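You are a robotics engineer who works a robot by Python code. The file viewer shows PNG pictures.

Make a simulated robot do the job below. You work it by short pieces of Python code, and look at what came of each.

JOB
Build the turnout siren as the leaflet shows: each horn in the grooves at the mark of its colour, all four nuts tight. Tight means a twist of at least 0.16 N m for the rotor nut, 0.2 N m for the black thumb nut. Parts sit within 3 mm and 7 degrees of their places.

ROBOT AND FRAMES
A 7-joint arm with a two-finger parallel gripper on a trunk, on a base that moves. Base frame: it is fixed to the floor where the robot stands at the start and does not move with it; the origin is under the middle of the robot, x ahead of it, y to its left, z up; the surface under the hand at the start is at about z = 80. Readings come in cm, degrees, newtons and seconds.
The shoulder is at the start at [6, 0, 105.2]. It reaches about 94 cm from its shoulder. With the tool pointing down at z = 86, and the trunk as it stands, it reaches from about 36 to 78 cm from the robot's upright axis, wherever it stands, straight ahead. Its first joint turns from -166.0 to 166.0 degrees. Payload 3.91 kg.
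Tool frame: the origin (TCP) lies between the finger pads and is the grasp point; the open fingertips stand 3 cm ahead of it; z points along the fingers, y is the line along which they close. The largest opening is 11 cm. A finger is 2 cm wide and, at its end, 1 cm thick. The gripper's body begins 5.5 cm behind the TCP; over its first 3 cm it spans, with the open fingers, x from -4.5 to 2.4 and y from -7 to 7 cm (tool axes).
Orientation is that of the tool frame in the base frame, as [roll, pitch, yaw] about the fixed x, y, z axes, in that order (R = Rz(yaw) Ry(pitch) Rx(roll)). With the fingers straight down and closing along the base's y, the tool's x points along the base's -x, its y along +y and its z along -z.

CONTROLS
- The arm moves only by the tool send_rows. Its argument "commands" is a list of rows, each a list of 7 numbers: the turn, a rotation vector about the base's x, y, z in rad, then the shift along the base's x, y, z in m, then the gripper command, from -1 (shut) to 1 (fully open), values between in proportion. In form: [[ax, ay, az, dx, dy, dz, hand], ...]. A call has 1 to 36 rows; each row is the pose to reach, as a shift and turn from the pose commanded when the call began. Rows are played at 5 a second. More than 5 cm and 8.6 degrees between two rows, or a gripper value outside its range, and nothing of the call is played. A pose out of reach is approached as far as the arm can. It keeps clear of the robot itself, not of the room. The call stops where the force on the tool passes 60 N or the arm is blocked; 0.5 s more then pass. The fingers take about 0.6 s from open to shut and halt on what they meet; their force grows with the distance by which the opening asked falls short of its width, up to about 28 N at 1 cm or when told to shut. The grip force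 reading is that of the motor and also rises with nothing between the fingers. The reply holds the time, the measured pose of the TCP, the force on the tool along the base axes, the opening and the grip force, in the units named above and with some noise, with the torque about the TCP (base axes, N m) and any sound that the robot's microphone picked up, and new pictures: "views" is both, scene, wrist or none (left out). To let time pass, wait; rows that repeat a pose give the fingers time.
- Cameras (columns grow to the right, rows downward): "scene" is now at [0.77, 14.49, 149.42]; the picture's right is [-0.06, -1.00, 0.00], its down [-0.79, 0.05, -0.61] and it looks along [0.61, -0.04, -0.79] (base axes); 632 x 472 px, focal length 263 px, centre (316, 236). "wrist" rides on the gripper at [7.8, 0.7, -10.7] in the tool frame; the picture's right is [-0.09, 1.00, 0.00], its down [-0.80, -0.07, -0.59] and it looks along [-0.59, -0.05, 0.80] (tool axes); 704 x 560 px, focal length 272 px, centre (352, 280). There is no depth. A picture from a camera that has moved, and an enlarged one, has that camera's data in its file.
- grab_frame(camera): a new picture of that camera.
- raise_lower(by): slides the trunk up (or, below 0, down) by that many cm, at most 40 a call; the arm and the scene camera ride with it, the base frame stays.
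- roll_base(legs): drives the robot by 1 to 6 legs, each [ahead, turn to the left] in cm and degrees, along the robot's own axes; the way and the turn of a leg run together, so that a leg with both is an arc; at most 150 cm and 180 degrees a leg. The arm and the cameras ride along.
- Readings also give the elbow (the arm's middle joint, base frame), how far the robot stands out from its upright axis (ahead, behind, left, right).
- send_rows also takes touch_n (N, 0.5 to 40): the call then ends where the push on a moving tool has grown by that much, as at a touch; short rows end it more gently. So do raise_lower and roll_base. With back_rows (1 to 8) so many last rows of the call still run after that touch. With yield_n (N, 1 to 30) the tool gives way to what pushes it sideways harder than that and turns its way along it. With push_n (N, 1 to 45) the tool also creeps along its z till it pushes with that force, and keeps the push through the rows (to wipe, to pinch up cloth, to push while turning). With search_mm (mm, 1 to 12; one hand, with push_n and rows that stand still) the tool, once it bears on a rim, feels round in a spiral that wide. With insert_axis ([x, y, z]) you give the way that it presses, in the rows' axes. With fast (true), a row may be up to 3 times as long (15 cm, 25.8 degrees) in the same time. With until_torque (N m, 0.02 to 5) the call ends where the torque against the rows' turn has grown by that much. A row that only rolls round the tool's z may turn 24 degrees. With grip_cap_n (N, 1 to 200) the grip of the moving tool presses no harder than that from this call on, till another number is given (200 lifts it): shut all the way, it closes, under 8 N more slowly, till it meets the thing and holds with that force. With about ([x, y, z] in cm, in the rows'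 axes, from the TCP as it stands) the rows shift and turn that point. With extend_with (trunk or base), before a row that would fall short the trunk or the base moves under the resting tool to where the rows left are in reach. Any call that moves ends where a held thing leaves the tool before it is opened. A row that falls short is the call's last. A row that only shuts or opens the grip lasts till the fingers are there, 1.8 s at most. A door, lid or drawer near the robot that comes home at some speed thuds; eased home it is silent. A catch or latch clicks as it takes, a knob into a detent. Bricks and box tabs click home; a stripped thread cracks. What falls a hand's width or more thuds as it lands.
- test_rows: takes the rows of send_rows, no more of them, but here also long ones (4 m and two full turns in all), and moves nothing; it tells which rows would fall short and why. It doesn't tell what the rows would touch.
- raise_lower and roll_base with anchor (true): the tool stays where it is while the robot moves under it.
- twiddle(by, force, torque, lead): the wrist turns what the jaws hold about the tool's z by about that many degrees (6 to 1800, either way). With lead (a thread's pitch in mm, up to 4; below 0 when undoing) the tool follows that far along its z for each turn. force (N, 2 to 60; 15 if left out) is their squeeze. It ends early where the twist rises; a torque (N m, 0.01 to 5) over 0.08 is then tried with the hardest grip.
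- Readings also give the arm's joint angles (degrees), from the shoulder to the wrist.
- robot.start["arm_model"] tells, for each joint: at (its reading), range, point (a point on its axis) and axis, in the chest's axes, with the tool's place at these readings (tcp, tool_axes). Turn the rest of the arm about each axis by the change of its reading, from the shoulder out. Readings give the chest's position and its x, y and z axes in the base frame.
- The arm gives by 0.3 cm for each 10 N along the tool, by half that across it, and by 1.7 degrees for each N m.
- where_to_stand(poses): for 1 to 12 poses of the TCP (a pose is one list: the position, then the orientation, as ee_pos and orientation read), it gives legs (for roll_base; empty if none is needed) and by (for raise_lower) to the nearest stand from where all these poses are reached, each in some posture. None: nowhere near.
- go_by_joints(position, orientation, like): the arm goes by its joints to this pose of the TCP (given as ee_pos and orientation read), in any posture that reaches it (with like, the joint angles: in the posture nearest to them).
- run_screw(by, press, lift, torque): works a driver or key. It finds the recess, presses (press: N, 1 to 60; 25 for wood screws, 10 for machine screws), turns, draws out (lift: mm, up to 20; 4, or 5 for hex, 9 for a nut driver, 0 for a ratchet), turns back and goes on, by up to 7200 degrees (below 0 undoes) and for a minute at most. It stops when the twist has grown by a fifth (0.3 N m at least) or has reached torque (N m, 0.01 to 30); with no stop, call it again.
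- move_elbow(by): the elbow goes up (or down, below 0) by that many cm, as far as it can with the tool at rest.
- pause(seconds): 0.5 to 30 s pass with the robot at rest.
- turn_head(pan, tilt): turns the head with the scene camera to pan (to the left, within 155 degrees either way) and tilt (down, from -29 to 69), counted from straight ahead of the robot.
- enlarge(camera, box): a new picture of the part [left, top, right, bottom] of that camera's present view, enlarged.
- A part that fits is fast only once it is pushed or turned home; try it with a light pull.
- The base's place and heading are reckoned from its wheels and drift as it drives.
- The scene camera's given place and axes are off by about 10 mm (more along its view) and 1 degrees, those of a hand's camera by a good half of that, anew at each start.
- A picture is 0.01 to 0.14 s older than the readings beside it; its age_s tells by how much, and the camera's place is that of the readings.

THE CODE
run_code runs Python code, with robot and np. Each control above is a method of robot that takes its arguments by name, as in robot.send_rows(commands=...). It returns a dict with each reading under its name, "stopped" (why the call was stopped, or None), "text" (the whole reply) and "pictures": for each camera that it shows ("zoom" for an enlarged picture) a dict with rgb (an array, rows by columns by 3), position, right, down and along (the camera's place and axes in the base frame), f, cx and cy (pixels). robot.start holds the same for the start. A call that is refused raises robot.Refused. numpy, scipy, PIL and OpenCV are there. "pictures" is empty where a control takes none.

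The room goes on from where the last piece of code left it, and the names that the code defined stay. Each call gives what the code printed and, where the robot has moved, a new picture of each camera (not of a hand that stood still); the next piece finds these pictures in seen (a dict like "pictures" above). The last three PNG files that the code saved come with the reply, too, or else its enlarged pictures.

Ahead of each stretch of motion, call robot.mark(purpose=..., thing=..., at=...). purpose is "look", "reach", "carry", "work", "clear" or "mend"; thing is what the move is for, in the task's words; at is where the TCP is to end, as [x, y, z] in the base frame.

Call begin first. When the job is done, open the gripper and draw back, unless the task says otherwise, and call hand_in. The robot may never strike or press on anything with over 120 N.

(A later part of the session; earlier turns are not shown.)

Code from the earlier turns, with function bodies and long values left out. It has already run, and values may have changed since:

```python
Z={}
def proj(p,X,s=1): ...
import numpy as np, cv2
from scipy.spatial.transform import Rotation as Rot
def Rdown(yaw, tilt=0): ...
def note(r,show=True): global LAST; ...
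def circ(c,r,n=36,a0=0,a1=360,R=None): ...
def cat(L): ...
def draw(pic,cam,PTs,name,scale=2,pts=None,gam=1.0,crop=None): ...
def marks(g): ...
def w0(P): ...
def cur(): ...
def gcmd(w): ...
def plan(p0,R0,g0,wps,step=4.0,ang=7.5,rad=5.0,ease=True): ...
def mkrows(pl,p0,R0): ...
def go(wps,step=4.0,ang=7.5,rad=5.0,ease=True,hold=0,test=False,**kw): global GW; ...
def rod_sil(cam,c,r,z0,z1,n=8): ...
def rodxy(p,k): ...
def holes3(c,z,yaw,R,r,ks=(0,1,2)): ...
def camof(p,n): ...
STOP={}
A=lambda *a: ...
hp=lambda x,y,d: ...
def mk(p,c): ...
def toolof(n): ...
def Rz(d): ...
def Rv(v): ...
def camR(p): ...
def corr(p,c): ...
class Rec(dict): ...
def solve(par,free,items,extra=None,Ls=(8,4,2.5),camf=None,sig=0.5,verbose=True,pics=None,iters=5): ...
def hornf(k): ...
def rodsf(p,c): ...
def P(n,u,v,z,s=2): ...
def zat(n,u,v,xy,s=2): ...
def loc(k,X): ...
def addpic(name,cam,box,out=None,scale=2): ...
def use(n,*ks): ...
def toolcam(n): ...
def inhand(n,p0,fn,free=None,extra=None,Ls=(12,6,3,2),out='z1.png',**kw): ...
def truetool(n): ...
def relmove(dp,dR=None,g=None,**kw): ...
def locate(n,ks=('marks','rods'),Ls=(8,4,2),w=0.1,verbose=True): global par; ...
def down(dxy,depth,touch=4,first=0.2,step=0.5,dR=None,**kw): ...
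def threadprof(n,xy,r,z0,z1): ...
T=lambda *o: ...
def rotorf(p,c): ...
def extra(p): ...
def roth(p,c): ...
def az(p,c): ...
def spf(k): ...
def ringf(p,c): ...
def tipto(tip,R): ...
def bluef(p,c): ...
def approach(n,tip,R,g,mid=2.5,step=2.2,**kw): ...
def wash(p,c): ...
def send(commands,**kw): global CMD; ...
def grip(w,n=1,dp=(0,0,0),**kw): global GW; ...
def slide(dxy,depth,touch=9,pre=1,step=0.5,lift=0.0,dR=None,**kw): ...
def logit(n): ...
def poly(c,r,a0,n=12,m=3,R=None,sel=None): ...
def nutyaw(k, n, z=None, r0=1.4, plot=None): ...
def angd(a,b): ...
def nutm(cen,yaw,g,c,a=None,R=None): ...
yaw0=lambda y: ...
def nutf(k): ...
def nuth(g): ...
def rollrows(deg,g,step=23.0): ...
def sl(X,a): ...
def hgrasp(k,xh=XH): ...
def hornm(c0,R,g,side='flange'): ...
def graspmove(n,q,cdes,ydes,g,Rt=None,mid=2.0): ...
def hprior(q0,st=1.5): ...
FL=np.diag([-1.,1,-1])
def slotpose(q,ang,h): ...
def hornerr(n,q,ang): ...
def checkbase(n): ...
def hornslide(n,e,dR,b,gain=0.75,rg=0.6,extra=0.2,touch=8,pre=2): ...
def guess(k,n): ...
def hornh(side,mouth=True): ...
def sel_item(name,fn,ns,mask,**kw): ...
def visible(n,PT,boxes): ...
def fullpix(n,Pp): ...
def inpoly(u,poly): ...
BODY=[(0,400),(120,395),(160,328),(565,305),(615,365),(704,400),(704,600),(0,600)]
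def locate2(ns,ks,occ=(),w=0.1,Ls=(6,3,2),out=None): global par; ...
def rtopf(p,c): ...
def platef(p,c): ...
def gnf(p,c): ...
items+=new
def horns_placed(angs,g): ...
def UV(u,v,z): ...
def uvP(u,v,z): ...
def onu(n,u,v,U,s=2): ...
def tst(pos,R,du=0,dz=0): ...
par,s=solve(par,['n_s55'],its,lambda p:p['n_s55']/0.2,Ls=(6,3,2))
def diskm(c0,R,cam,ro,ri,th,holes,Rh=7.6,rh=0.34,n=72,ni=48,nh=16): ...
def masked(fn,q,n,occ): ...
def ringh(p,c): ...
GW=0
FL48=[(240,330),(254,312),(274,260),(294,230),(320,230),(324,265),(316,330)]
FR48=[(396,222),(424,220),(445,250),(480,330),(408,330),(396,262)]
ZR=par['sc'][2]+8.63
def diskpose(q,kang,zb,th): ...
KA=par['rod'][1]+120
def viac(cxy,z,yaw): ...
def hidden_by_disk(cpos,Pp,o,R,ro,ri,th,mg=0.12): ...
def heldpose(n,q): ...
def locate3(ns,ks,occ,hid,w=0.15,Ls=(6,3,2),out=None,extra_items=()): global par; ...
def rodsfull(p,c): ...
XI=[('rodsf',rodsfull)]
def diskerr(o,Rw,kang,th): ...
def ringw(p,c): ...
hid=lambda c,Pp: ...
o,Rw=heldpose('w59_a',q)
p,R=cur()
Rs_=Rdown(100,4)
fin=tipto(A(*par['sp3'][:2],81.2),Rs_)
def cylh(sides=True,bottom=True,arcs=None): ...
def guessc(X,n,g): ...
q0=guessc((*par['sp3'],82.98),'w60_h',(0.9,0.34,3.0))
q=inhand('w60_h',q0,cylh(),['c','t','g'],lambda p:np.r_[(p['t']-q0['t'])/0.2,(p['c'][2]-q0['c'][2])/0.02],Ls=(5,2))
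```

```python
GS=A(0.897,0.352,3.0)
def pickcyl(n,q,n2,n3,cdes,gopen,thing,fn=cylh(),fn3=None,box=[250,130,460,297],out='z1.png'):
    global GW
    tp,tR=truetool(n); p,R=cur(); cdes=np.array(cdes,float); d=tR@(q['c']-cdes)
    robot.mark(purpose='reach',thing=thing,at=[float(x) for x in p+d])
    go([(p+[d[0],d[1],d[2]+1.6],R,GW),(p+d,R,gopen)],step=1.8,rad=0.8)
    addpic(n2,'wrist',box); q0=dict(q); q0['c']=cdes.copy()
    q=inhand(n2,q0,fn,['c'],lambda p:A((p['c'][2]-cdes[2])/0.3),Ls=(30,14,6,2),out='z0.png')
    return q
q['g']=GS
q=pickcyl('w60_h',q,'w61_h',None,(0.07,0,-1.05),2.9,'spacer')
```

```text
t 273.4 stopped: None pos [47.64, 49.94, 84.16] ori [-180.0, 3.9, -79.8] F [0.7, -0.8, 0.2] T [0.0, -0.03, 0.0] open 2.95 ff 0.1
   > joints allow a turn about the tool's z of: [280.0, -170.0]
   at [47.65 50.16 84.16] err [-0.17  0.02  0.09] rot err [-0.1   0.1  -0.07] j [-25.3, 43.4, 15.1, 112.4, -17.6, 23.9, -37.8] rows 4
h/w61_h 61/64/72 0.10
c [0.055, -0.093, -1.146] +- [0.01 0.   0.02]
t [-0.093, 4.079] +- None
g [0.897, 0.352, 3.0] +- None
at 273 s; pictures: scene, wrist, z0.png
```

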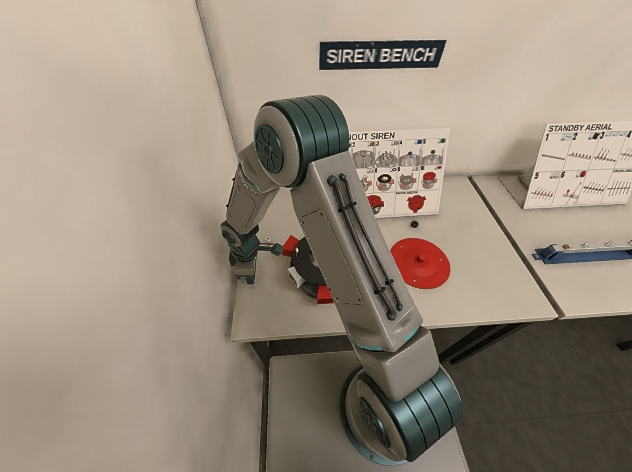

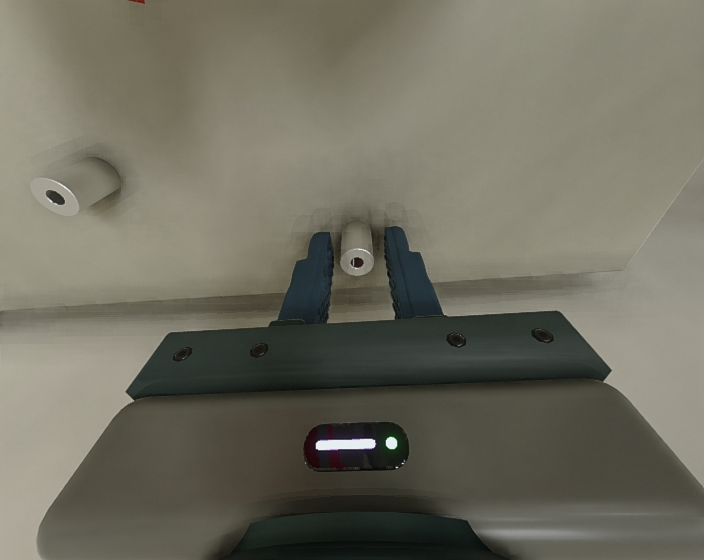

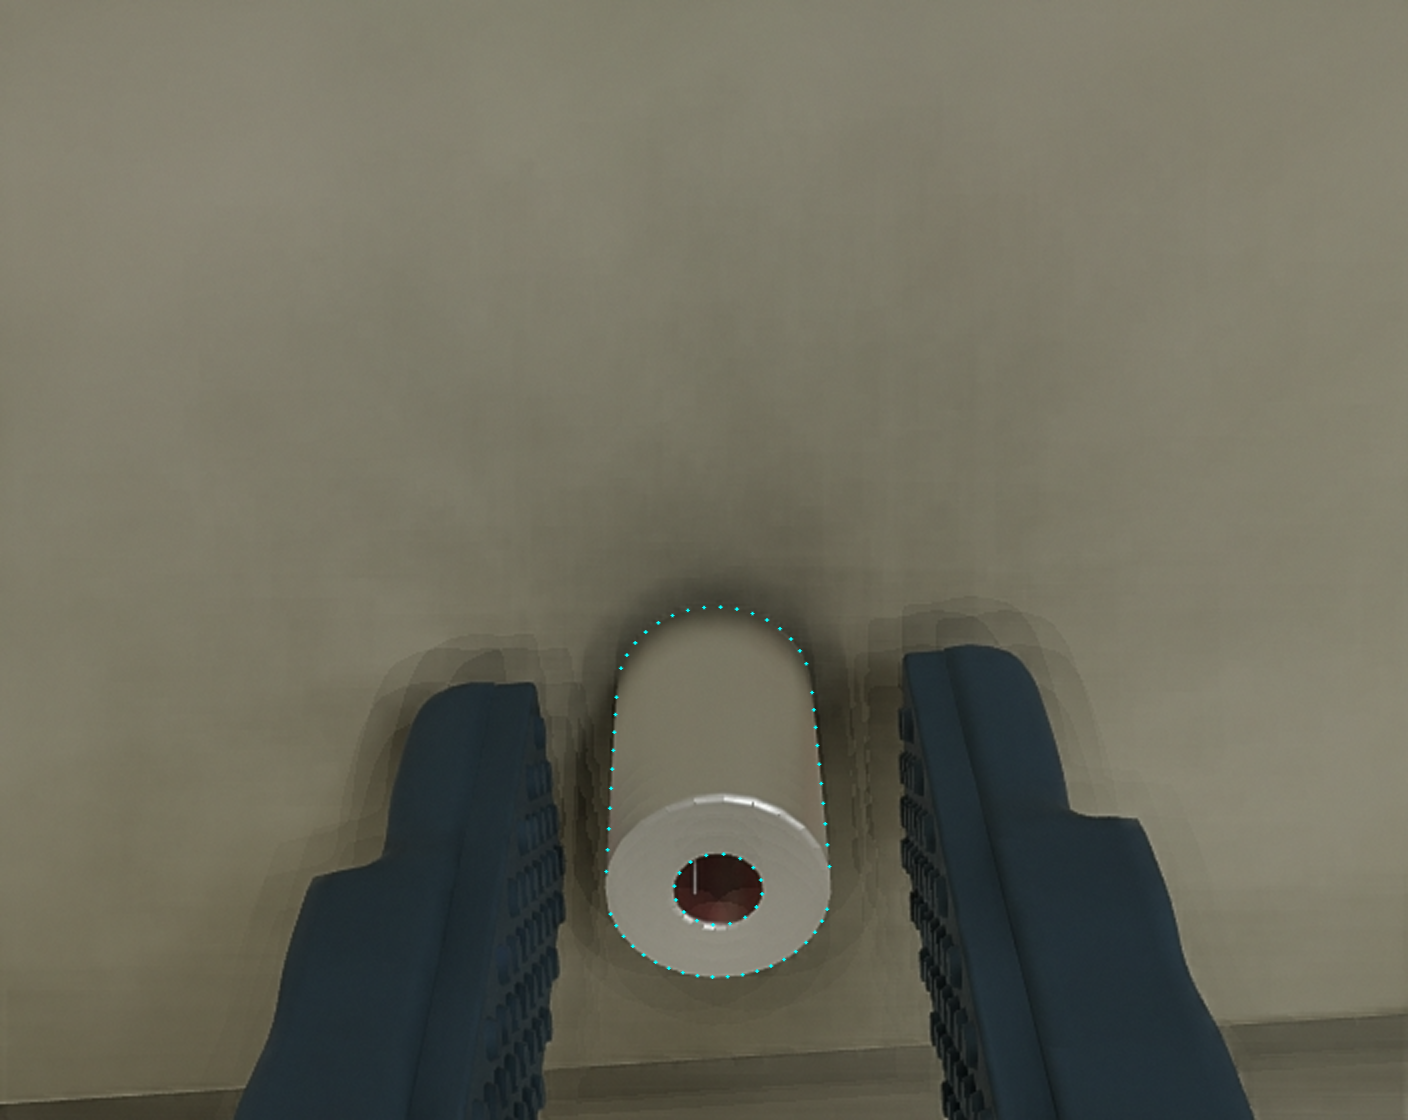

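```python
def closeon(n,q,w1,w2,y=True,dx=0,dz=0):
    global GW
    tR=cur()[1]@FL; d=tR@A(dx,0.85*q['c'][1],dz)/100
    r=send([[0,0,0,*map(float,d),gcmd(w1)],[0,0,0,*map(float,d),gcmd(w2)],[0,0,0,*map(float,d),-1]]); GW=0; note(r)
def cylpose(q,k,zb,yaw,H):
    """tool pose with the held cylinder upright, its bottom at zb over rod k"""
    Rf=Rz(yaw)@Rv([*q['t'],0]).T; return A(*rodxy(par,k),zb+H)-Rf@q['c'],Rf@FL
closeon('w61_h',q,2.5,2.1)
addpic('w62_h','wrist',[290,180,420,283])
q0=dict(q); q0['c']=A(q['c'][0],0,q['c'][2])
cylg=cylh(sides=-2.1,arcs=[(125,235),(-50,50)])
q=inhand('w62_h',q0,cylh(sides=-2.1,arcs=[(125,235)]),['c','t'],lambda p:np.r_[(p['t']-q0['t'])/1.0,(p['c'][2]-q0['c'][2])/0.05],Ls=(10,5,2),out='z0.png')
p,R=cur(); ph,Rh_=cylpose(q,2,ZR+0.8,100,3.0)
robot.mark(purpose='carry',thing='spacer',at=[float(x) for x in cylpose(q,2,90.62,100,3.0)[0]])
go([(p+A(0,-0.5,9),R,0,4),(A(47.3,42,102.5),Rh_,0,6),(ph+A(0,0,2.4),Rh_,0,2.0),(ph,Rh_,0)],step=3.8)
addpic('w63_h','wrist',[290,180,420,283],out='z1.png'); addpic('w63_m','wrist',[0,0,704,340],out='z2.png'); addpic('w63_l','wrist',[100,130,420,330])
```

```text
t 274.4 stopped: None pos [47.8, 50.11, 84.16] ori [-180.0, 3.9, -79.8] F [0.2, -0.1, 0.2] T [0.0, -0.01, 0.01] open 1.64 ff 28.3
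   > mean force: [-0.06, 0.1, -0.14]
   > joints allow a turn about the tool's z of: [280.0, -170.0]
h/w62_h 57/58/62 0.23
c [0.023, -0.005, -1.076] +- [0.01 0.   0.01]
t [-0.14, 3.86] +- [0.05 0.1 ]
g [0.897, 0.352, 3.0] +- None
t 277.5 stopped: None pos [45.79, 23.27, 99.68] ori [-179.8, 3.4, -80.3] F [-0.3, 0.0, -0.4] T [0.0, 0.04, -0.01] open 1.64 ff 28.5
   > joints allow a turn about the tool's z of: [260.0, -90.0]
   at [45.83 23.36 99.72] err [-0.26 -0.1   0.01] rot err [-0.18 -0.09 -0.06] j [13.0, 5.7, 18.4, 139.4, 3.0, 34.8, -86.7] rows 13
at 277 s; pictures: scene, wrist, z0.png, z1.png, z2.png
```

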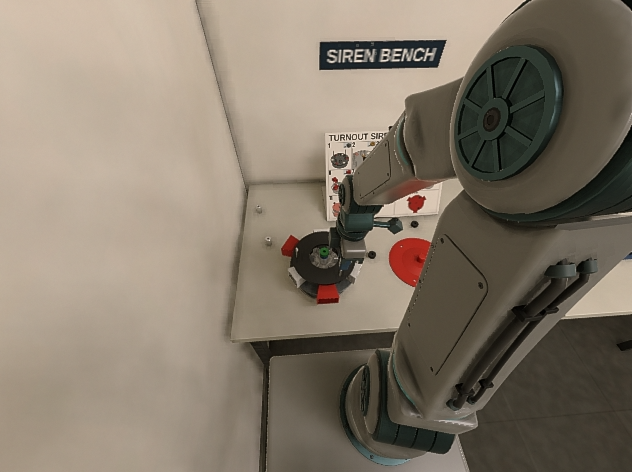

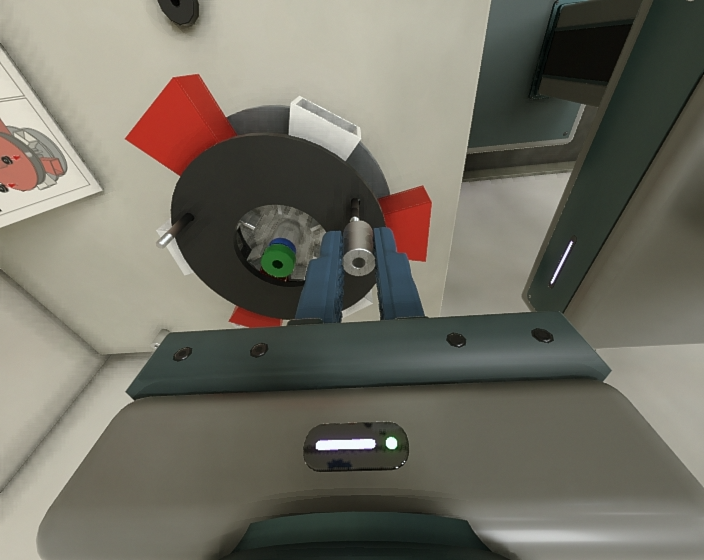

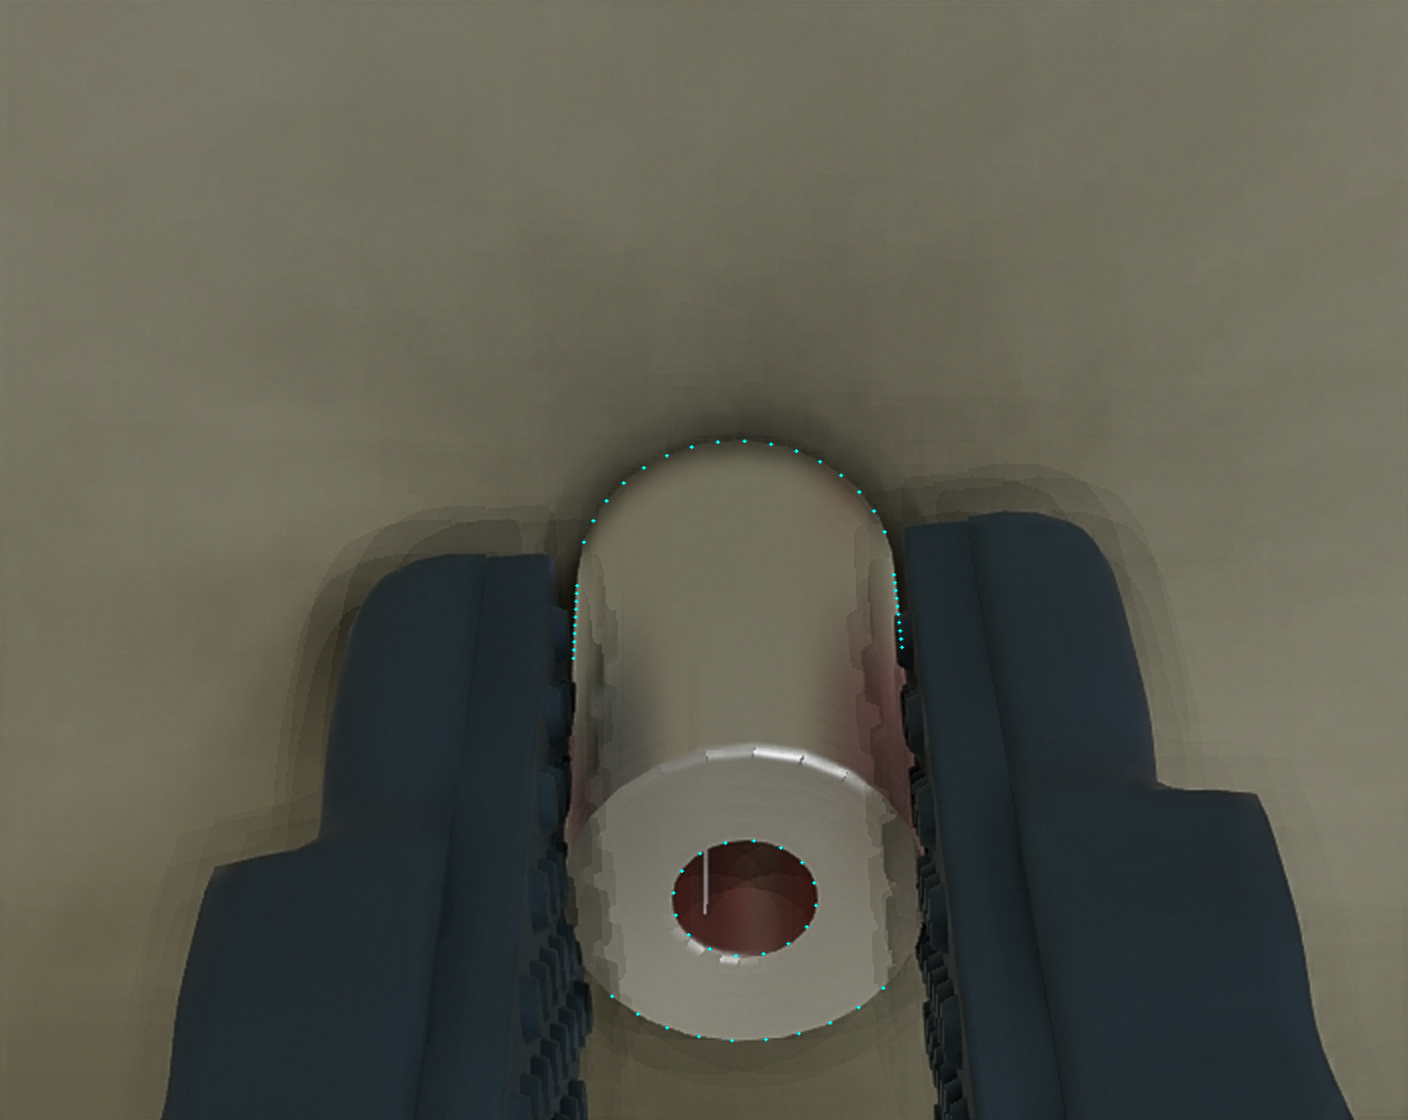

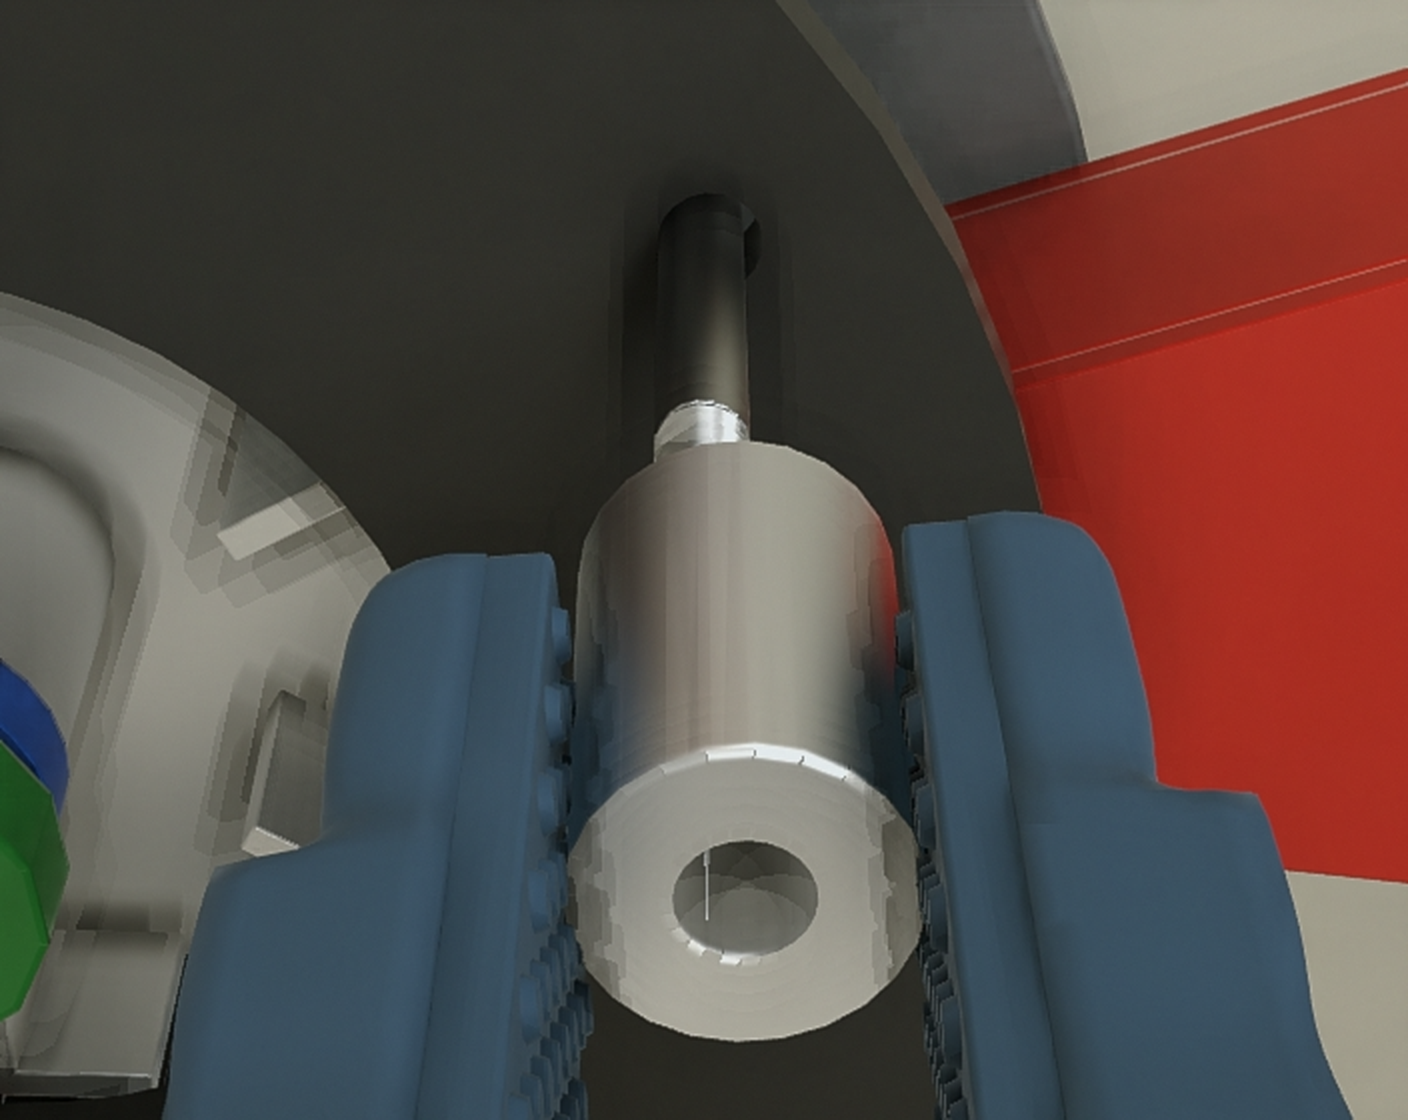

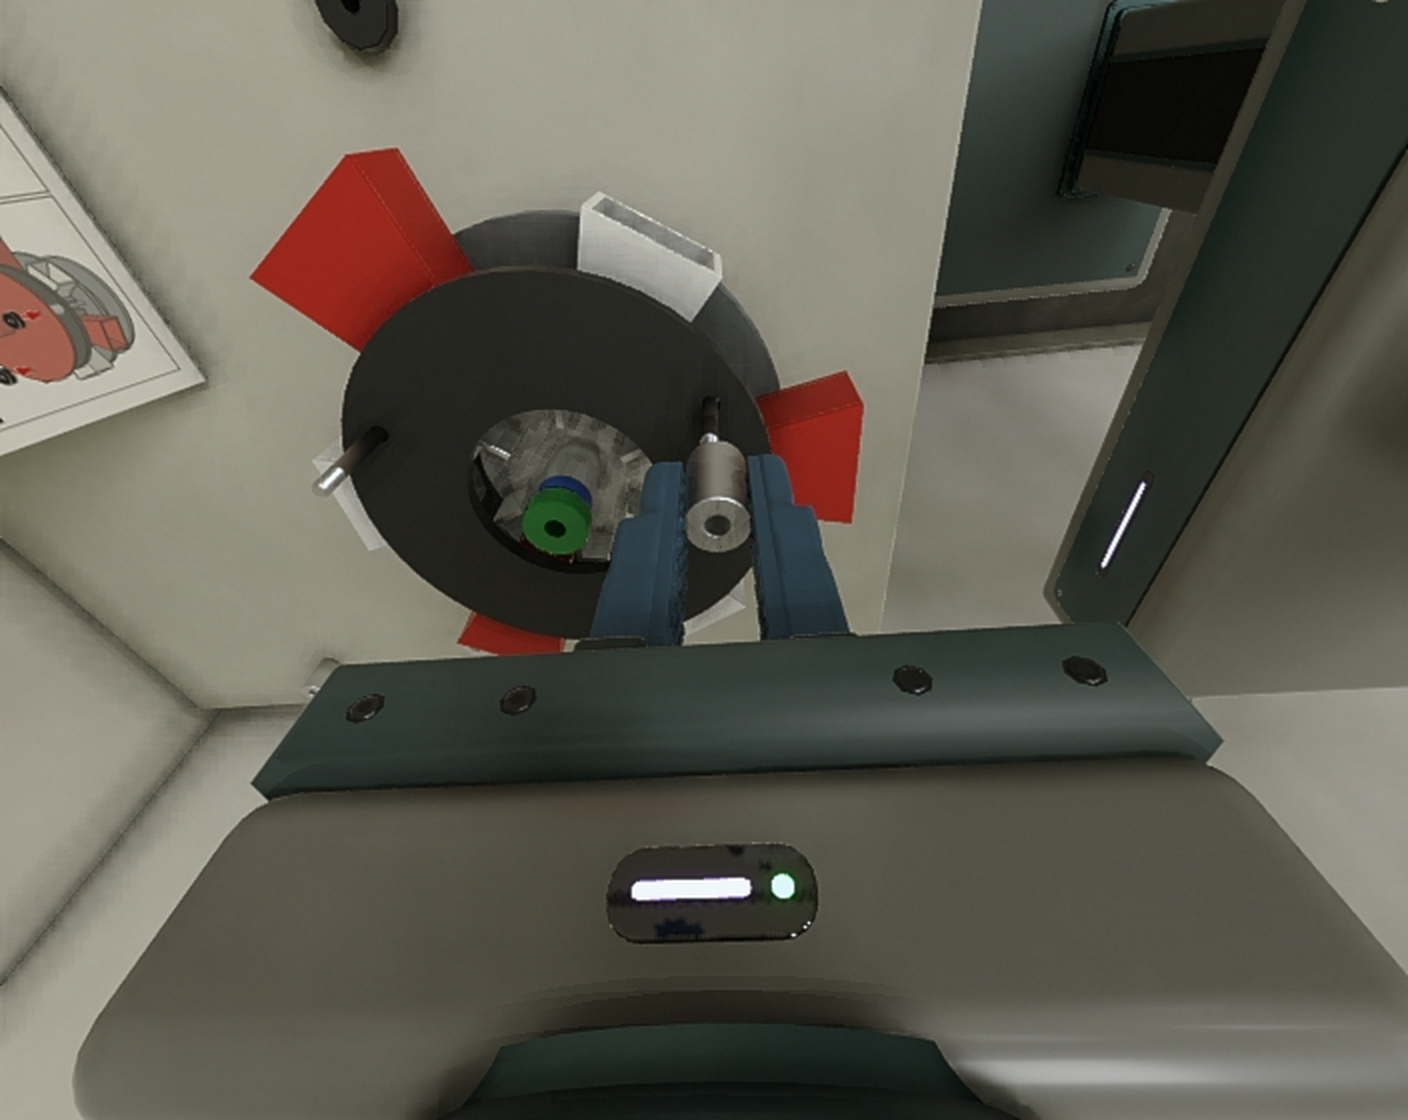

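```python
par['ring2']=A(51.82,28.48,90.62)
def ring2f(p,c): return diskm(p['ring2'],np.eye(3),c,8.99,4.2,0.8,())
def rodsu(p,c): return cat([rod_sil(c,rodxy(p,k),0.3,91.2,93.4,10) for k in range(3)])
XI=[('rodsf',rodsfull),('ring2',ring2f,None,{'gam':0.5}),('rodsu',rodsu,None,{'gam':0.5})]
OCS=[(292,330),(306,262),(322,228),(342,228),(346,216),(372,216),(376,224),(398,224),(412,256),(428,330)]
def locate4(ns,ks,occ,free=(),w=0.15,Ls=(8,4,2),out=None,hid=None,extra=None):
    global par
    k='n_'+STOP[ns[0]]; its=[]
    if k not in par: par[k]=np.zeros(6)
    for it in list(items)+list(XI):
        if it[0] not in ks: continue
        for n in ns:
            c=camof(par,n); Pp=it[1](par,c)[0]; m=np.ones(len(Pp),bool) if hid is None else ~hid(c['position'],Pp)
            if n[0]=='w':
                u=fullpix(n,Pp); m&=~inpoly(u,BODY)
                for o in occ: m&=~inpoly(u,o)
            u=proj(c,Pp); H,W=Z[n]['rgb'].shape[:2]; m&=(u[:,0]>3)&(u[:,0]<W-3)&(u[:,1]>3)&(u[:,1]<H-3)
            if m.sum(): its.append(sel_item(it[0],it[1],[n],m,**(it[3] if len(it)>3 else {})))
    p0={f:par[f].copy() for f in free}
    par,s=solve(par,[k,*free],its,lambda p:np.r_[p[k]/w,*[(p[f]-p0[f])/0.03 for f in free]],Ls=Ls); print(k,np.round(par[k],3),s[k],{f:np.round(par[f],3).tolist() for f in free})
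    if out: c=camof(par,ns[0]); draw(Z[ns[0]],c,[it[1](par,c) for it in its if it[2]==[ns[0]]],out)
def cylerr(n,q,k,H):
    tp,tR=truetool(n); Rw=tR@Rv([*q['t'],0]); b=tp+tR@q['c']+Rw@A(0,0,-H); e=b-A(*rodxy(par,k),ZR); z=Rw[:,2]
    dR=Rot.from_rotvec(np.cross(z,[0,0,1])).as_matrix(); print('bore foot from rod tip',np.round(e,3),'lean',np.round(np.degrees(z[:2]),2)); return e,dR,b
addpic('w63_g','wrist',[110,60,450,330])
q=inhand('w63_h',q,cylh(sides=-2.1,arcs=[(125,235)]),['c','t'],lambda p:np.r_[(p['t']-q['t'])/1.0,(p['c'][2]-q['c'][2])/0.03],Ls=(5,2),out='z0.png')
locate4(['w63_g','w63_l','w63_h'],('gn','ring2','rodsu','rtop'),[OCS],free=('ring2',),out='z1.png')
e,dR,b=cylerr('w63_h',q,2,3.0)
```

```text
h/w63_h 54/58/62 0.13
c [0.016, -0.001, -1.061] +- [0.01 0.   0.01]
t [-0.131, 3.9] +- [0.05 0.1 ]
g [0.897, 0.352, 3.0] +- None
rtop/w63_g 6/7/10 0.09; rtop/w63_l 7/9/10 0.32; gn/w63_g 29/35/36 0.35; gn/w63_l 30/34/36 0.35; gn/w63_h 2/3/4 0.49; ring2/w63_g 78/81/85 0.15; ring2/w63_l 78/81/85 0.16; ring2/w63_h 12/12/13 0.15; rodsu/w63_g 32/33/37 0.19; rodsu/w63_l 33/34/37 0.21; rodsu/w63_h 15/15/17 0.23
n_w63 [-0.01 -0.08  0.06 -0.03 -0.25  0.02] [0.02 0.02 0.02 0.04 0.06 0.04] {'ring2': [51.811, 28.526, 90.595]}
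bore foot from rod tip [-0.18 -0.14  0.73] lean [-0.27  0.17]
at 277 s; pictures: z0.png, z1.png
```

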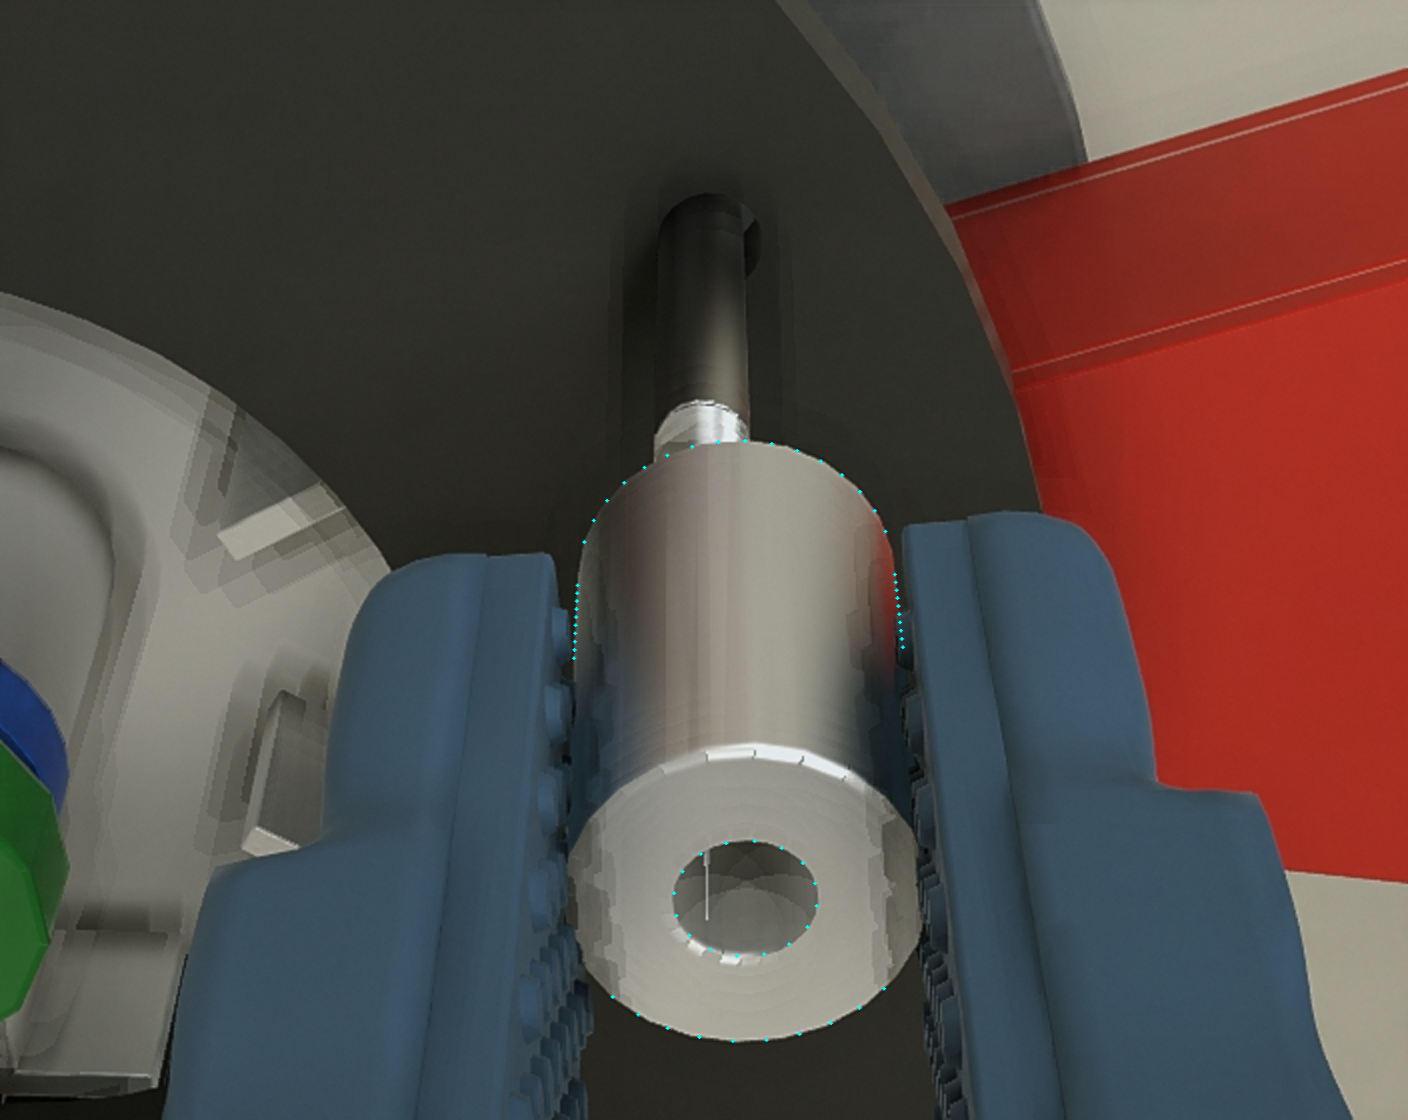

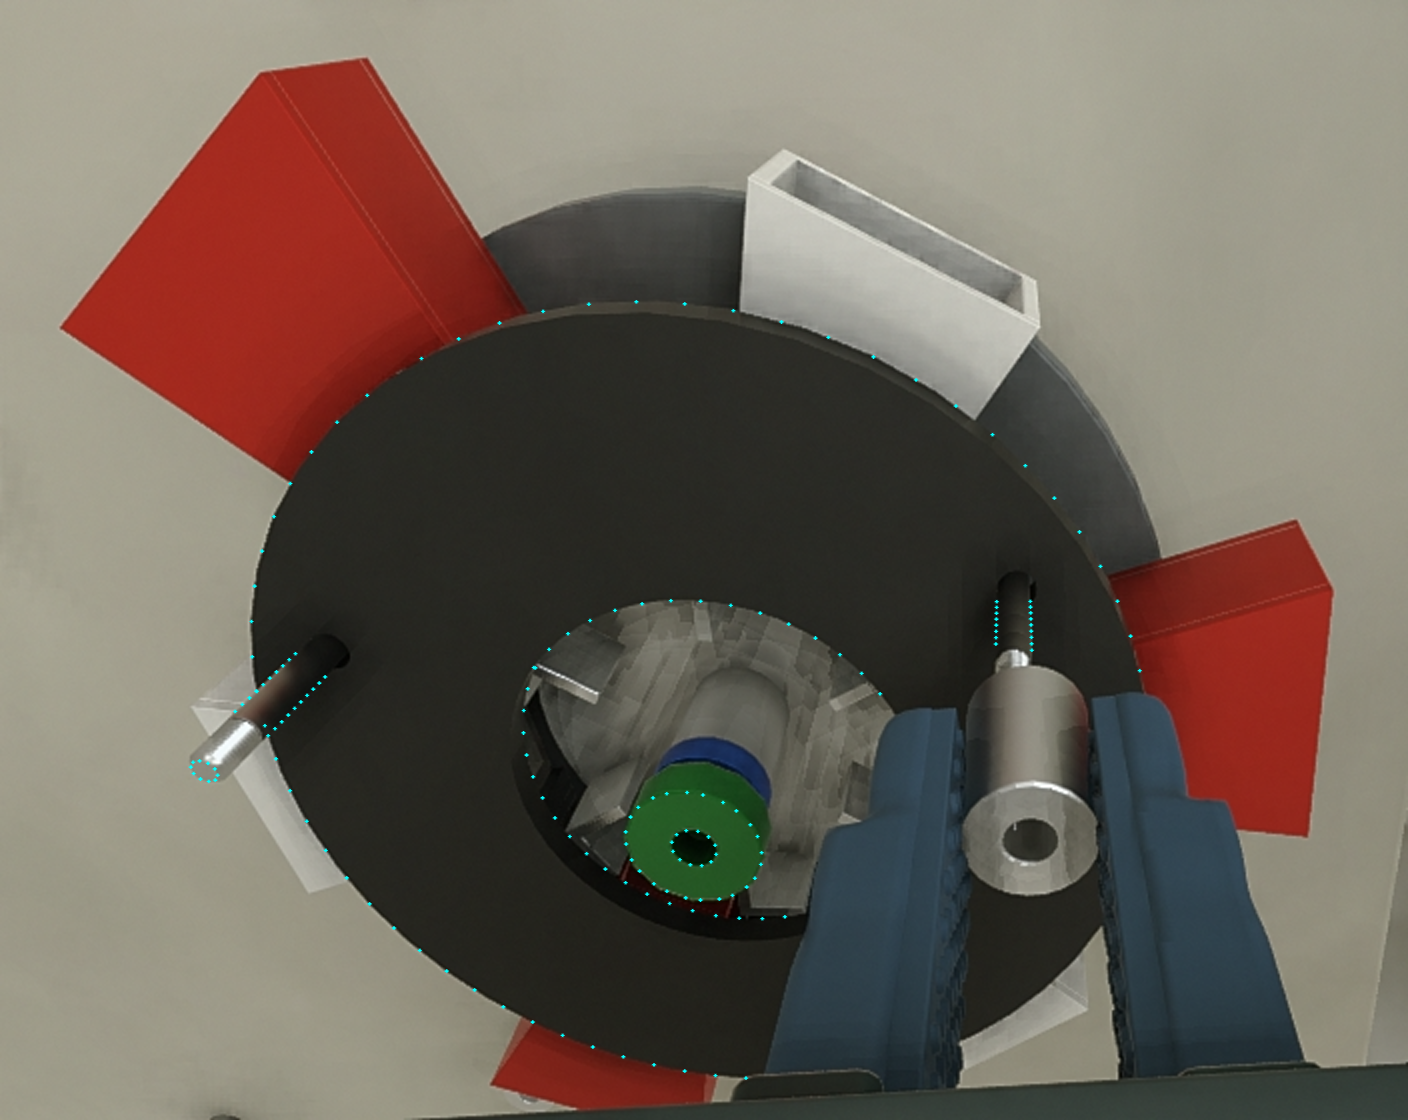

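```python
r=hornslide('w63_h',A(e[0],e[1],e[2]+ZR-90.61),dR,b,gain=0.85,rg=0.5,extra=0.25,touch=7,pre=1)
addpic('w64_h','wrist',[290,180,420,283]); addpic('w64_g','wrist',[60,60,450,330],out='z0.png')
locate4(['w64_g','w64_h'],('gn','ring2','rtop'),[OCS])
e,dR,b=cylerr('w64_h',q,2,3.0); print('bottom z',b[2])
```

```text
shift [ 0.16  0.11 -0.  ] turn [0.08 0.13 0.  ]
t 279.5 stopped: stopped in row 8: the force on the tool changed by as much as was asked; the commanded pose now lies on the row's line, as far along as the tool got pos [46.18, 23.51, 97.76] ori [-180.0, 3.6, -80.2] F [0.1, -1.0, 0.4] T [-0.03, 0.03, -0.07] open 1.64 ff 28.1
   > joints allow a turn about the tool's z of: [270.0, -160.0]
   > stopped in row 8: the force on the tool changed by as much as was asked; the commanded pose now lies on the row's line, as far along as the tool got
   at [46.08 23.43 97.78] moved [ 0.26  0.08 -1.93]
rtop/w64_g 7/8/10 0.17; gn/w64_g 35/36/36 0.36; gn/w64_h 0/1/3 1.35; ring2/w64_g 68/71/77 0.14; ring2/w64_h 9/9/10 0.21
n_w64 [-0.06 -0.03  0.14 -0.   -0.15 -0.06] [0.03 0.03 0.01 0.06 0.08 0.07] {}
bore foot from rod tip [ 0.1   0.04 -1.24] lean [-0.28  0.09]
bottom z 93.60165494706158
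at 280 s; pictures: scene, wrist, z0.png
```

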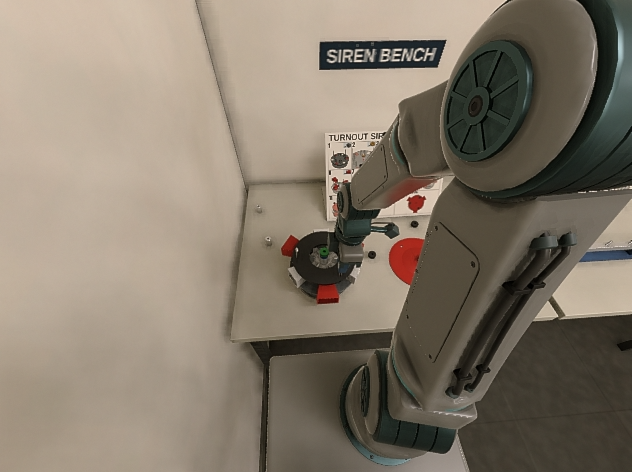

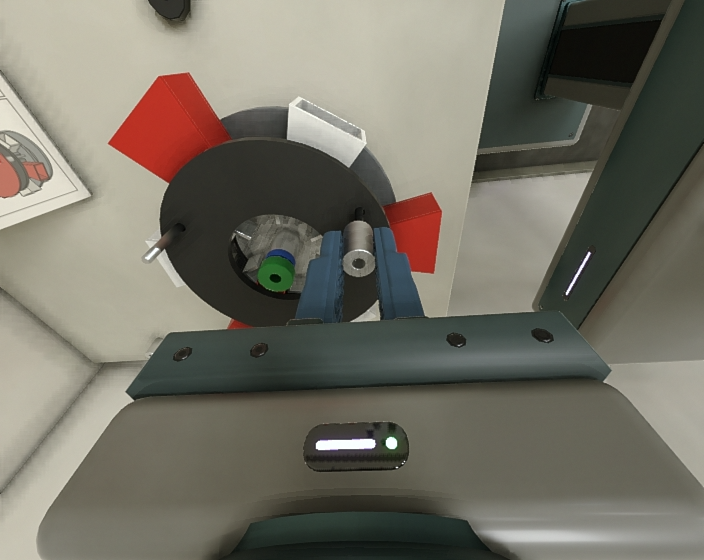

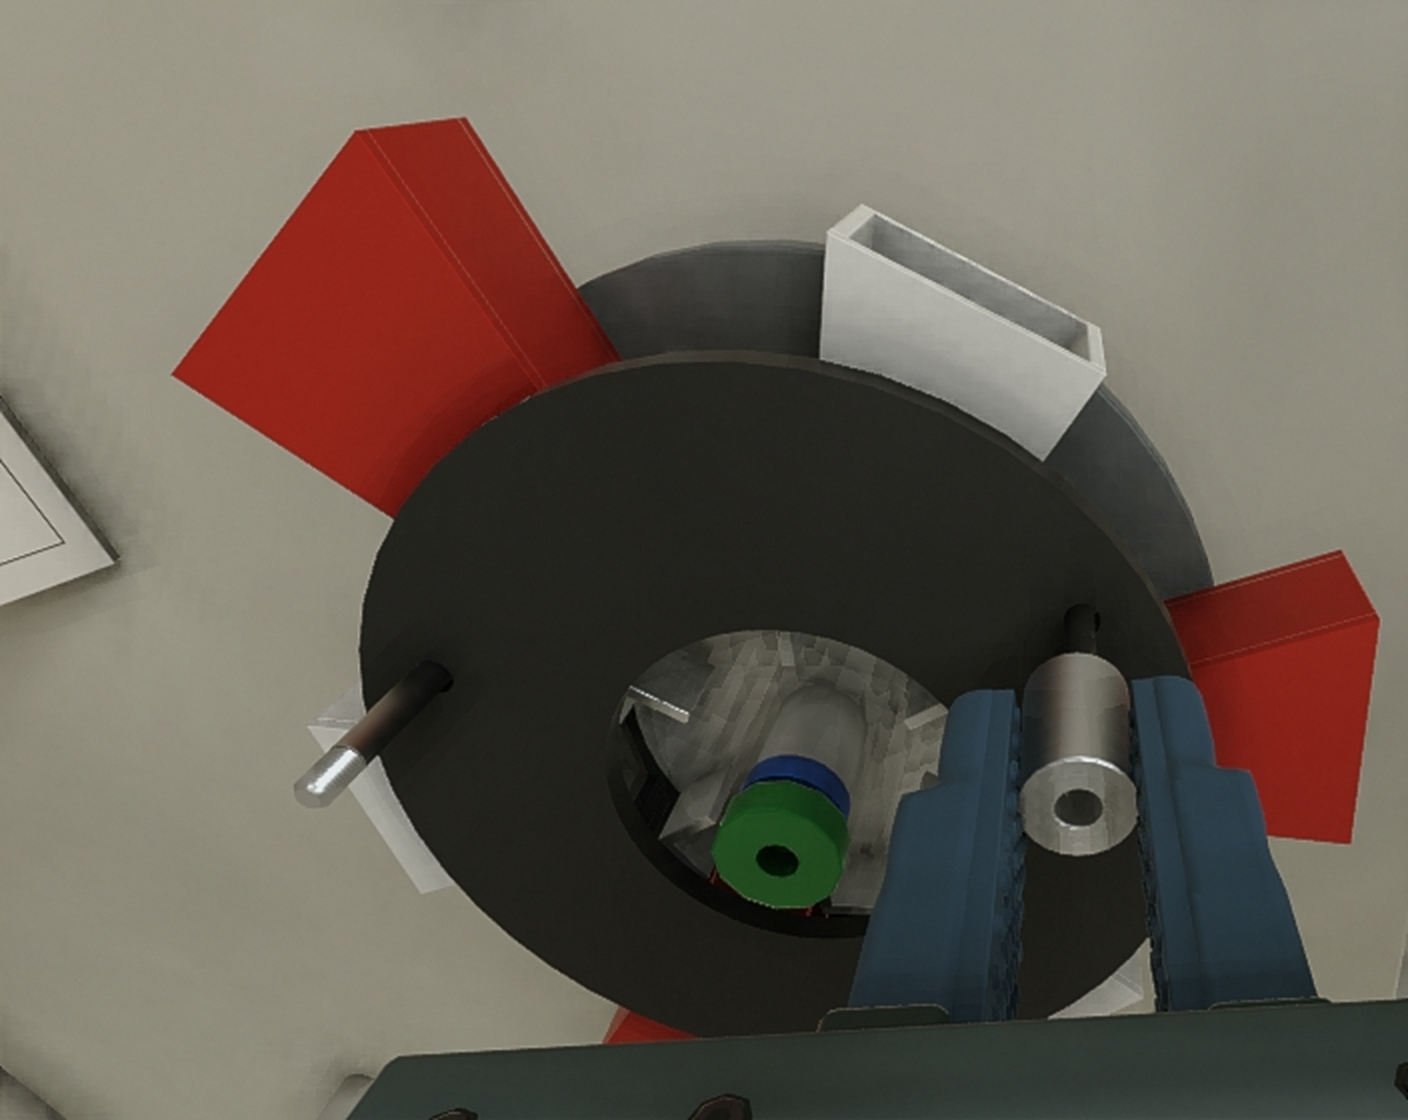

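```python
r=slide(-0.9*e[:2],b[2]-90.61+0.25,touch=7,pre=1,lift=0.04)
addpic('w65_h','wrist',[290,180,420,283]); addpic('w65_g','wrist',[60,60,450,330],out='z0.png')
locate4(['w65_g','w65_h'],('gn','ring2','rtop'),[OCS])
e,dR,b=cylerr('w65_h',q,2,3.0); print('bottom z',b[2])
```

```text
t 282.2 stopped: stopped in row 9: the force on the tool changed by as much as was asked; the commanded pose now lies on the row's line, as far along as the tool got pos [46.16, 23.48, 94.67] ori [-179.9, 3.6, -80.2] F [-0.1, -1.1, -0.6] T [-0.01, -0.02, 0.02] open 1.64 ff 28.1
   > joints allow a turn about the tool's z of: [320.0, -150.0]
   > stopped in row 9: the force on the tool changed by as much as was asked; the commanded pose now lies on the row's line, as far along as the tool got
   at [46.15 23.35 94.68] moved [ 0.07 -0.08 -3.1 ]
rtop/w65_g 8/9/10 0.11; gn/w65_g 31/34/34 0.37; ring2/w65_g 54/56/67 0.16; ring2/w65_h 6/7/8 0.24
n_w65 [ 0.01  0.06  0.17 -0.04 -0.03  0.04] [0.03 0.03 0.01 0.07 0.08 0.07] {}
bore foot from rod tip [ 0.07  0.04 -4.3 ] lean [-0.32  0.13]
bottom z 90.54442770786395
at 282 s; pictures: scene, wrist, z0.png
```

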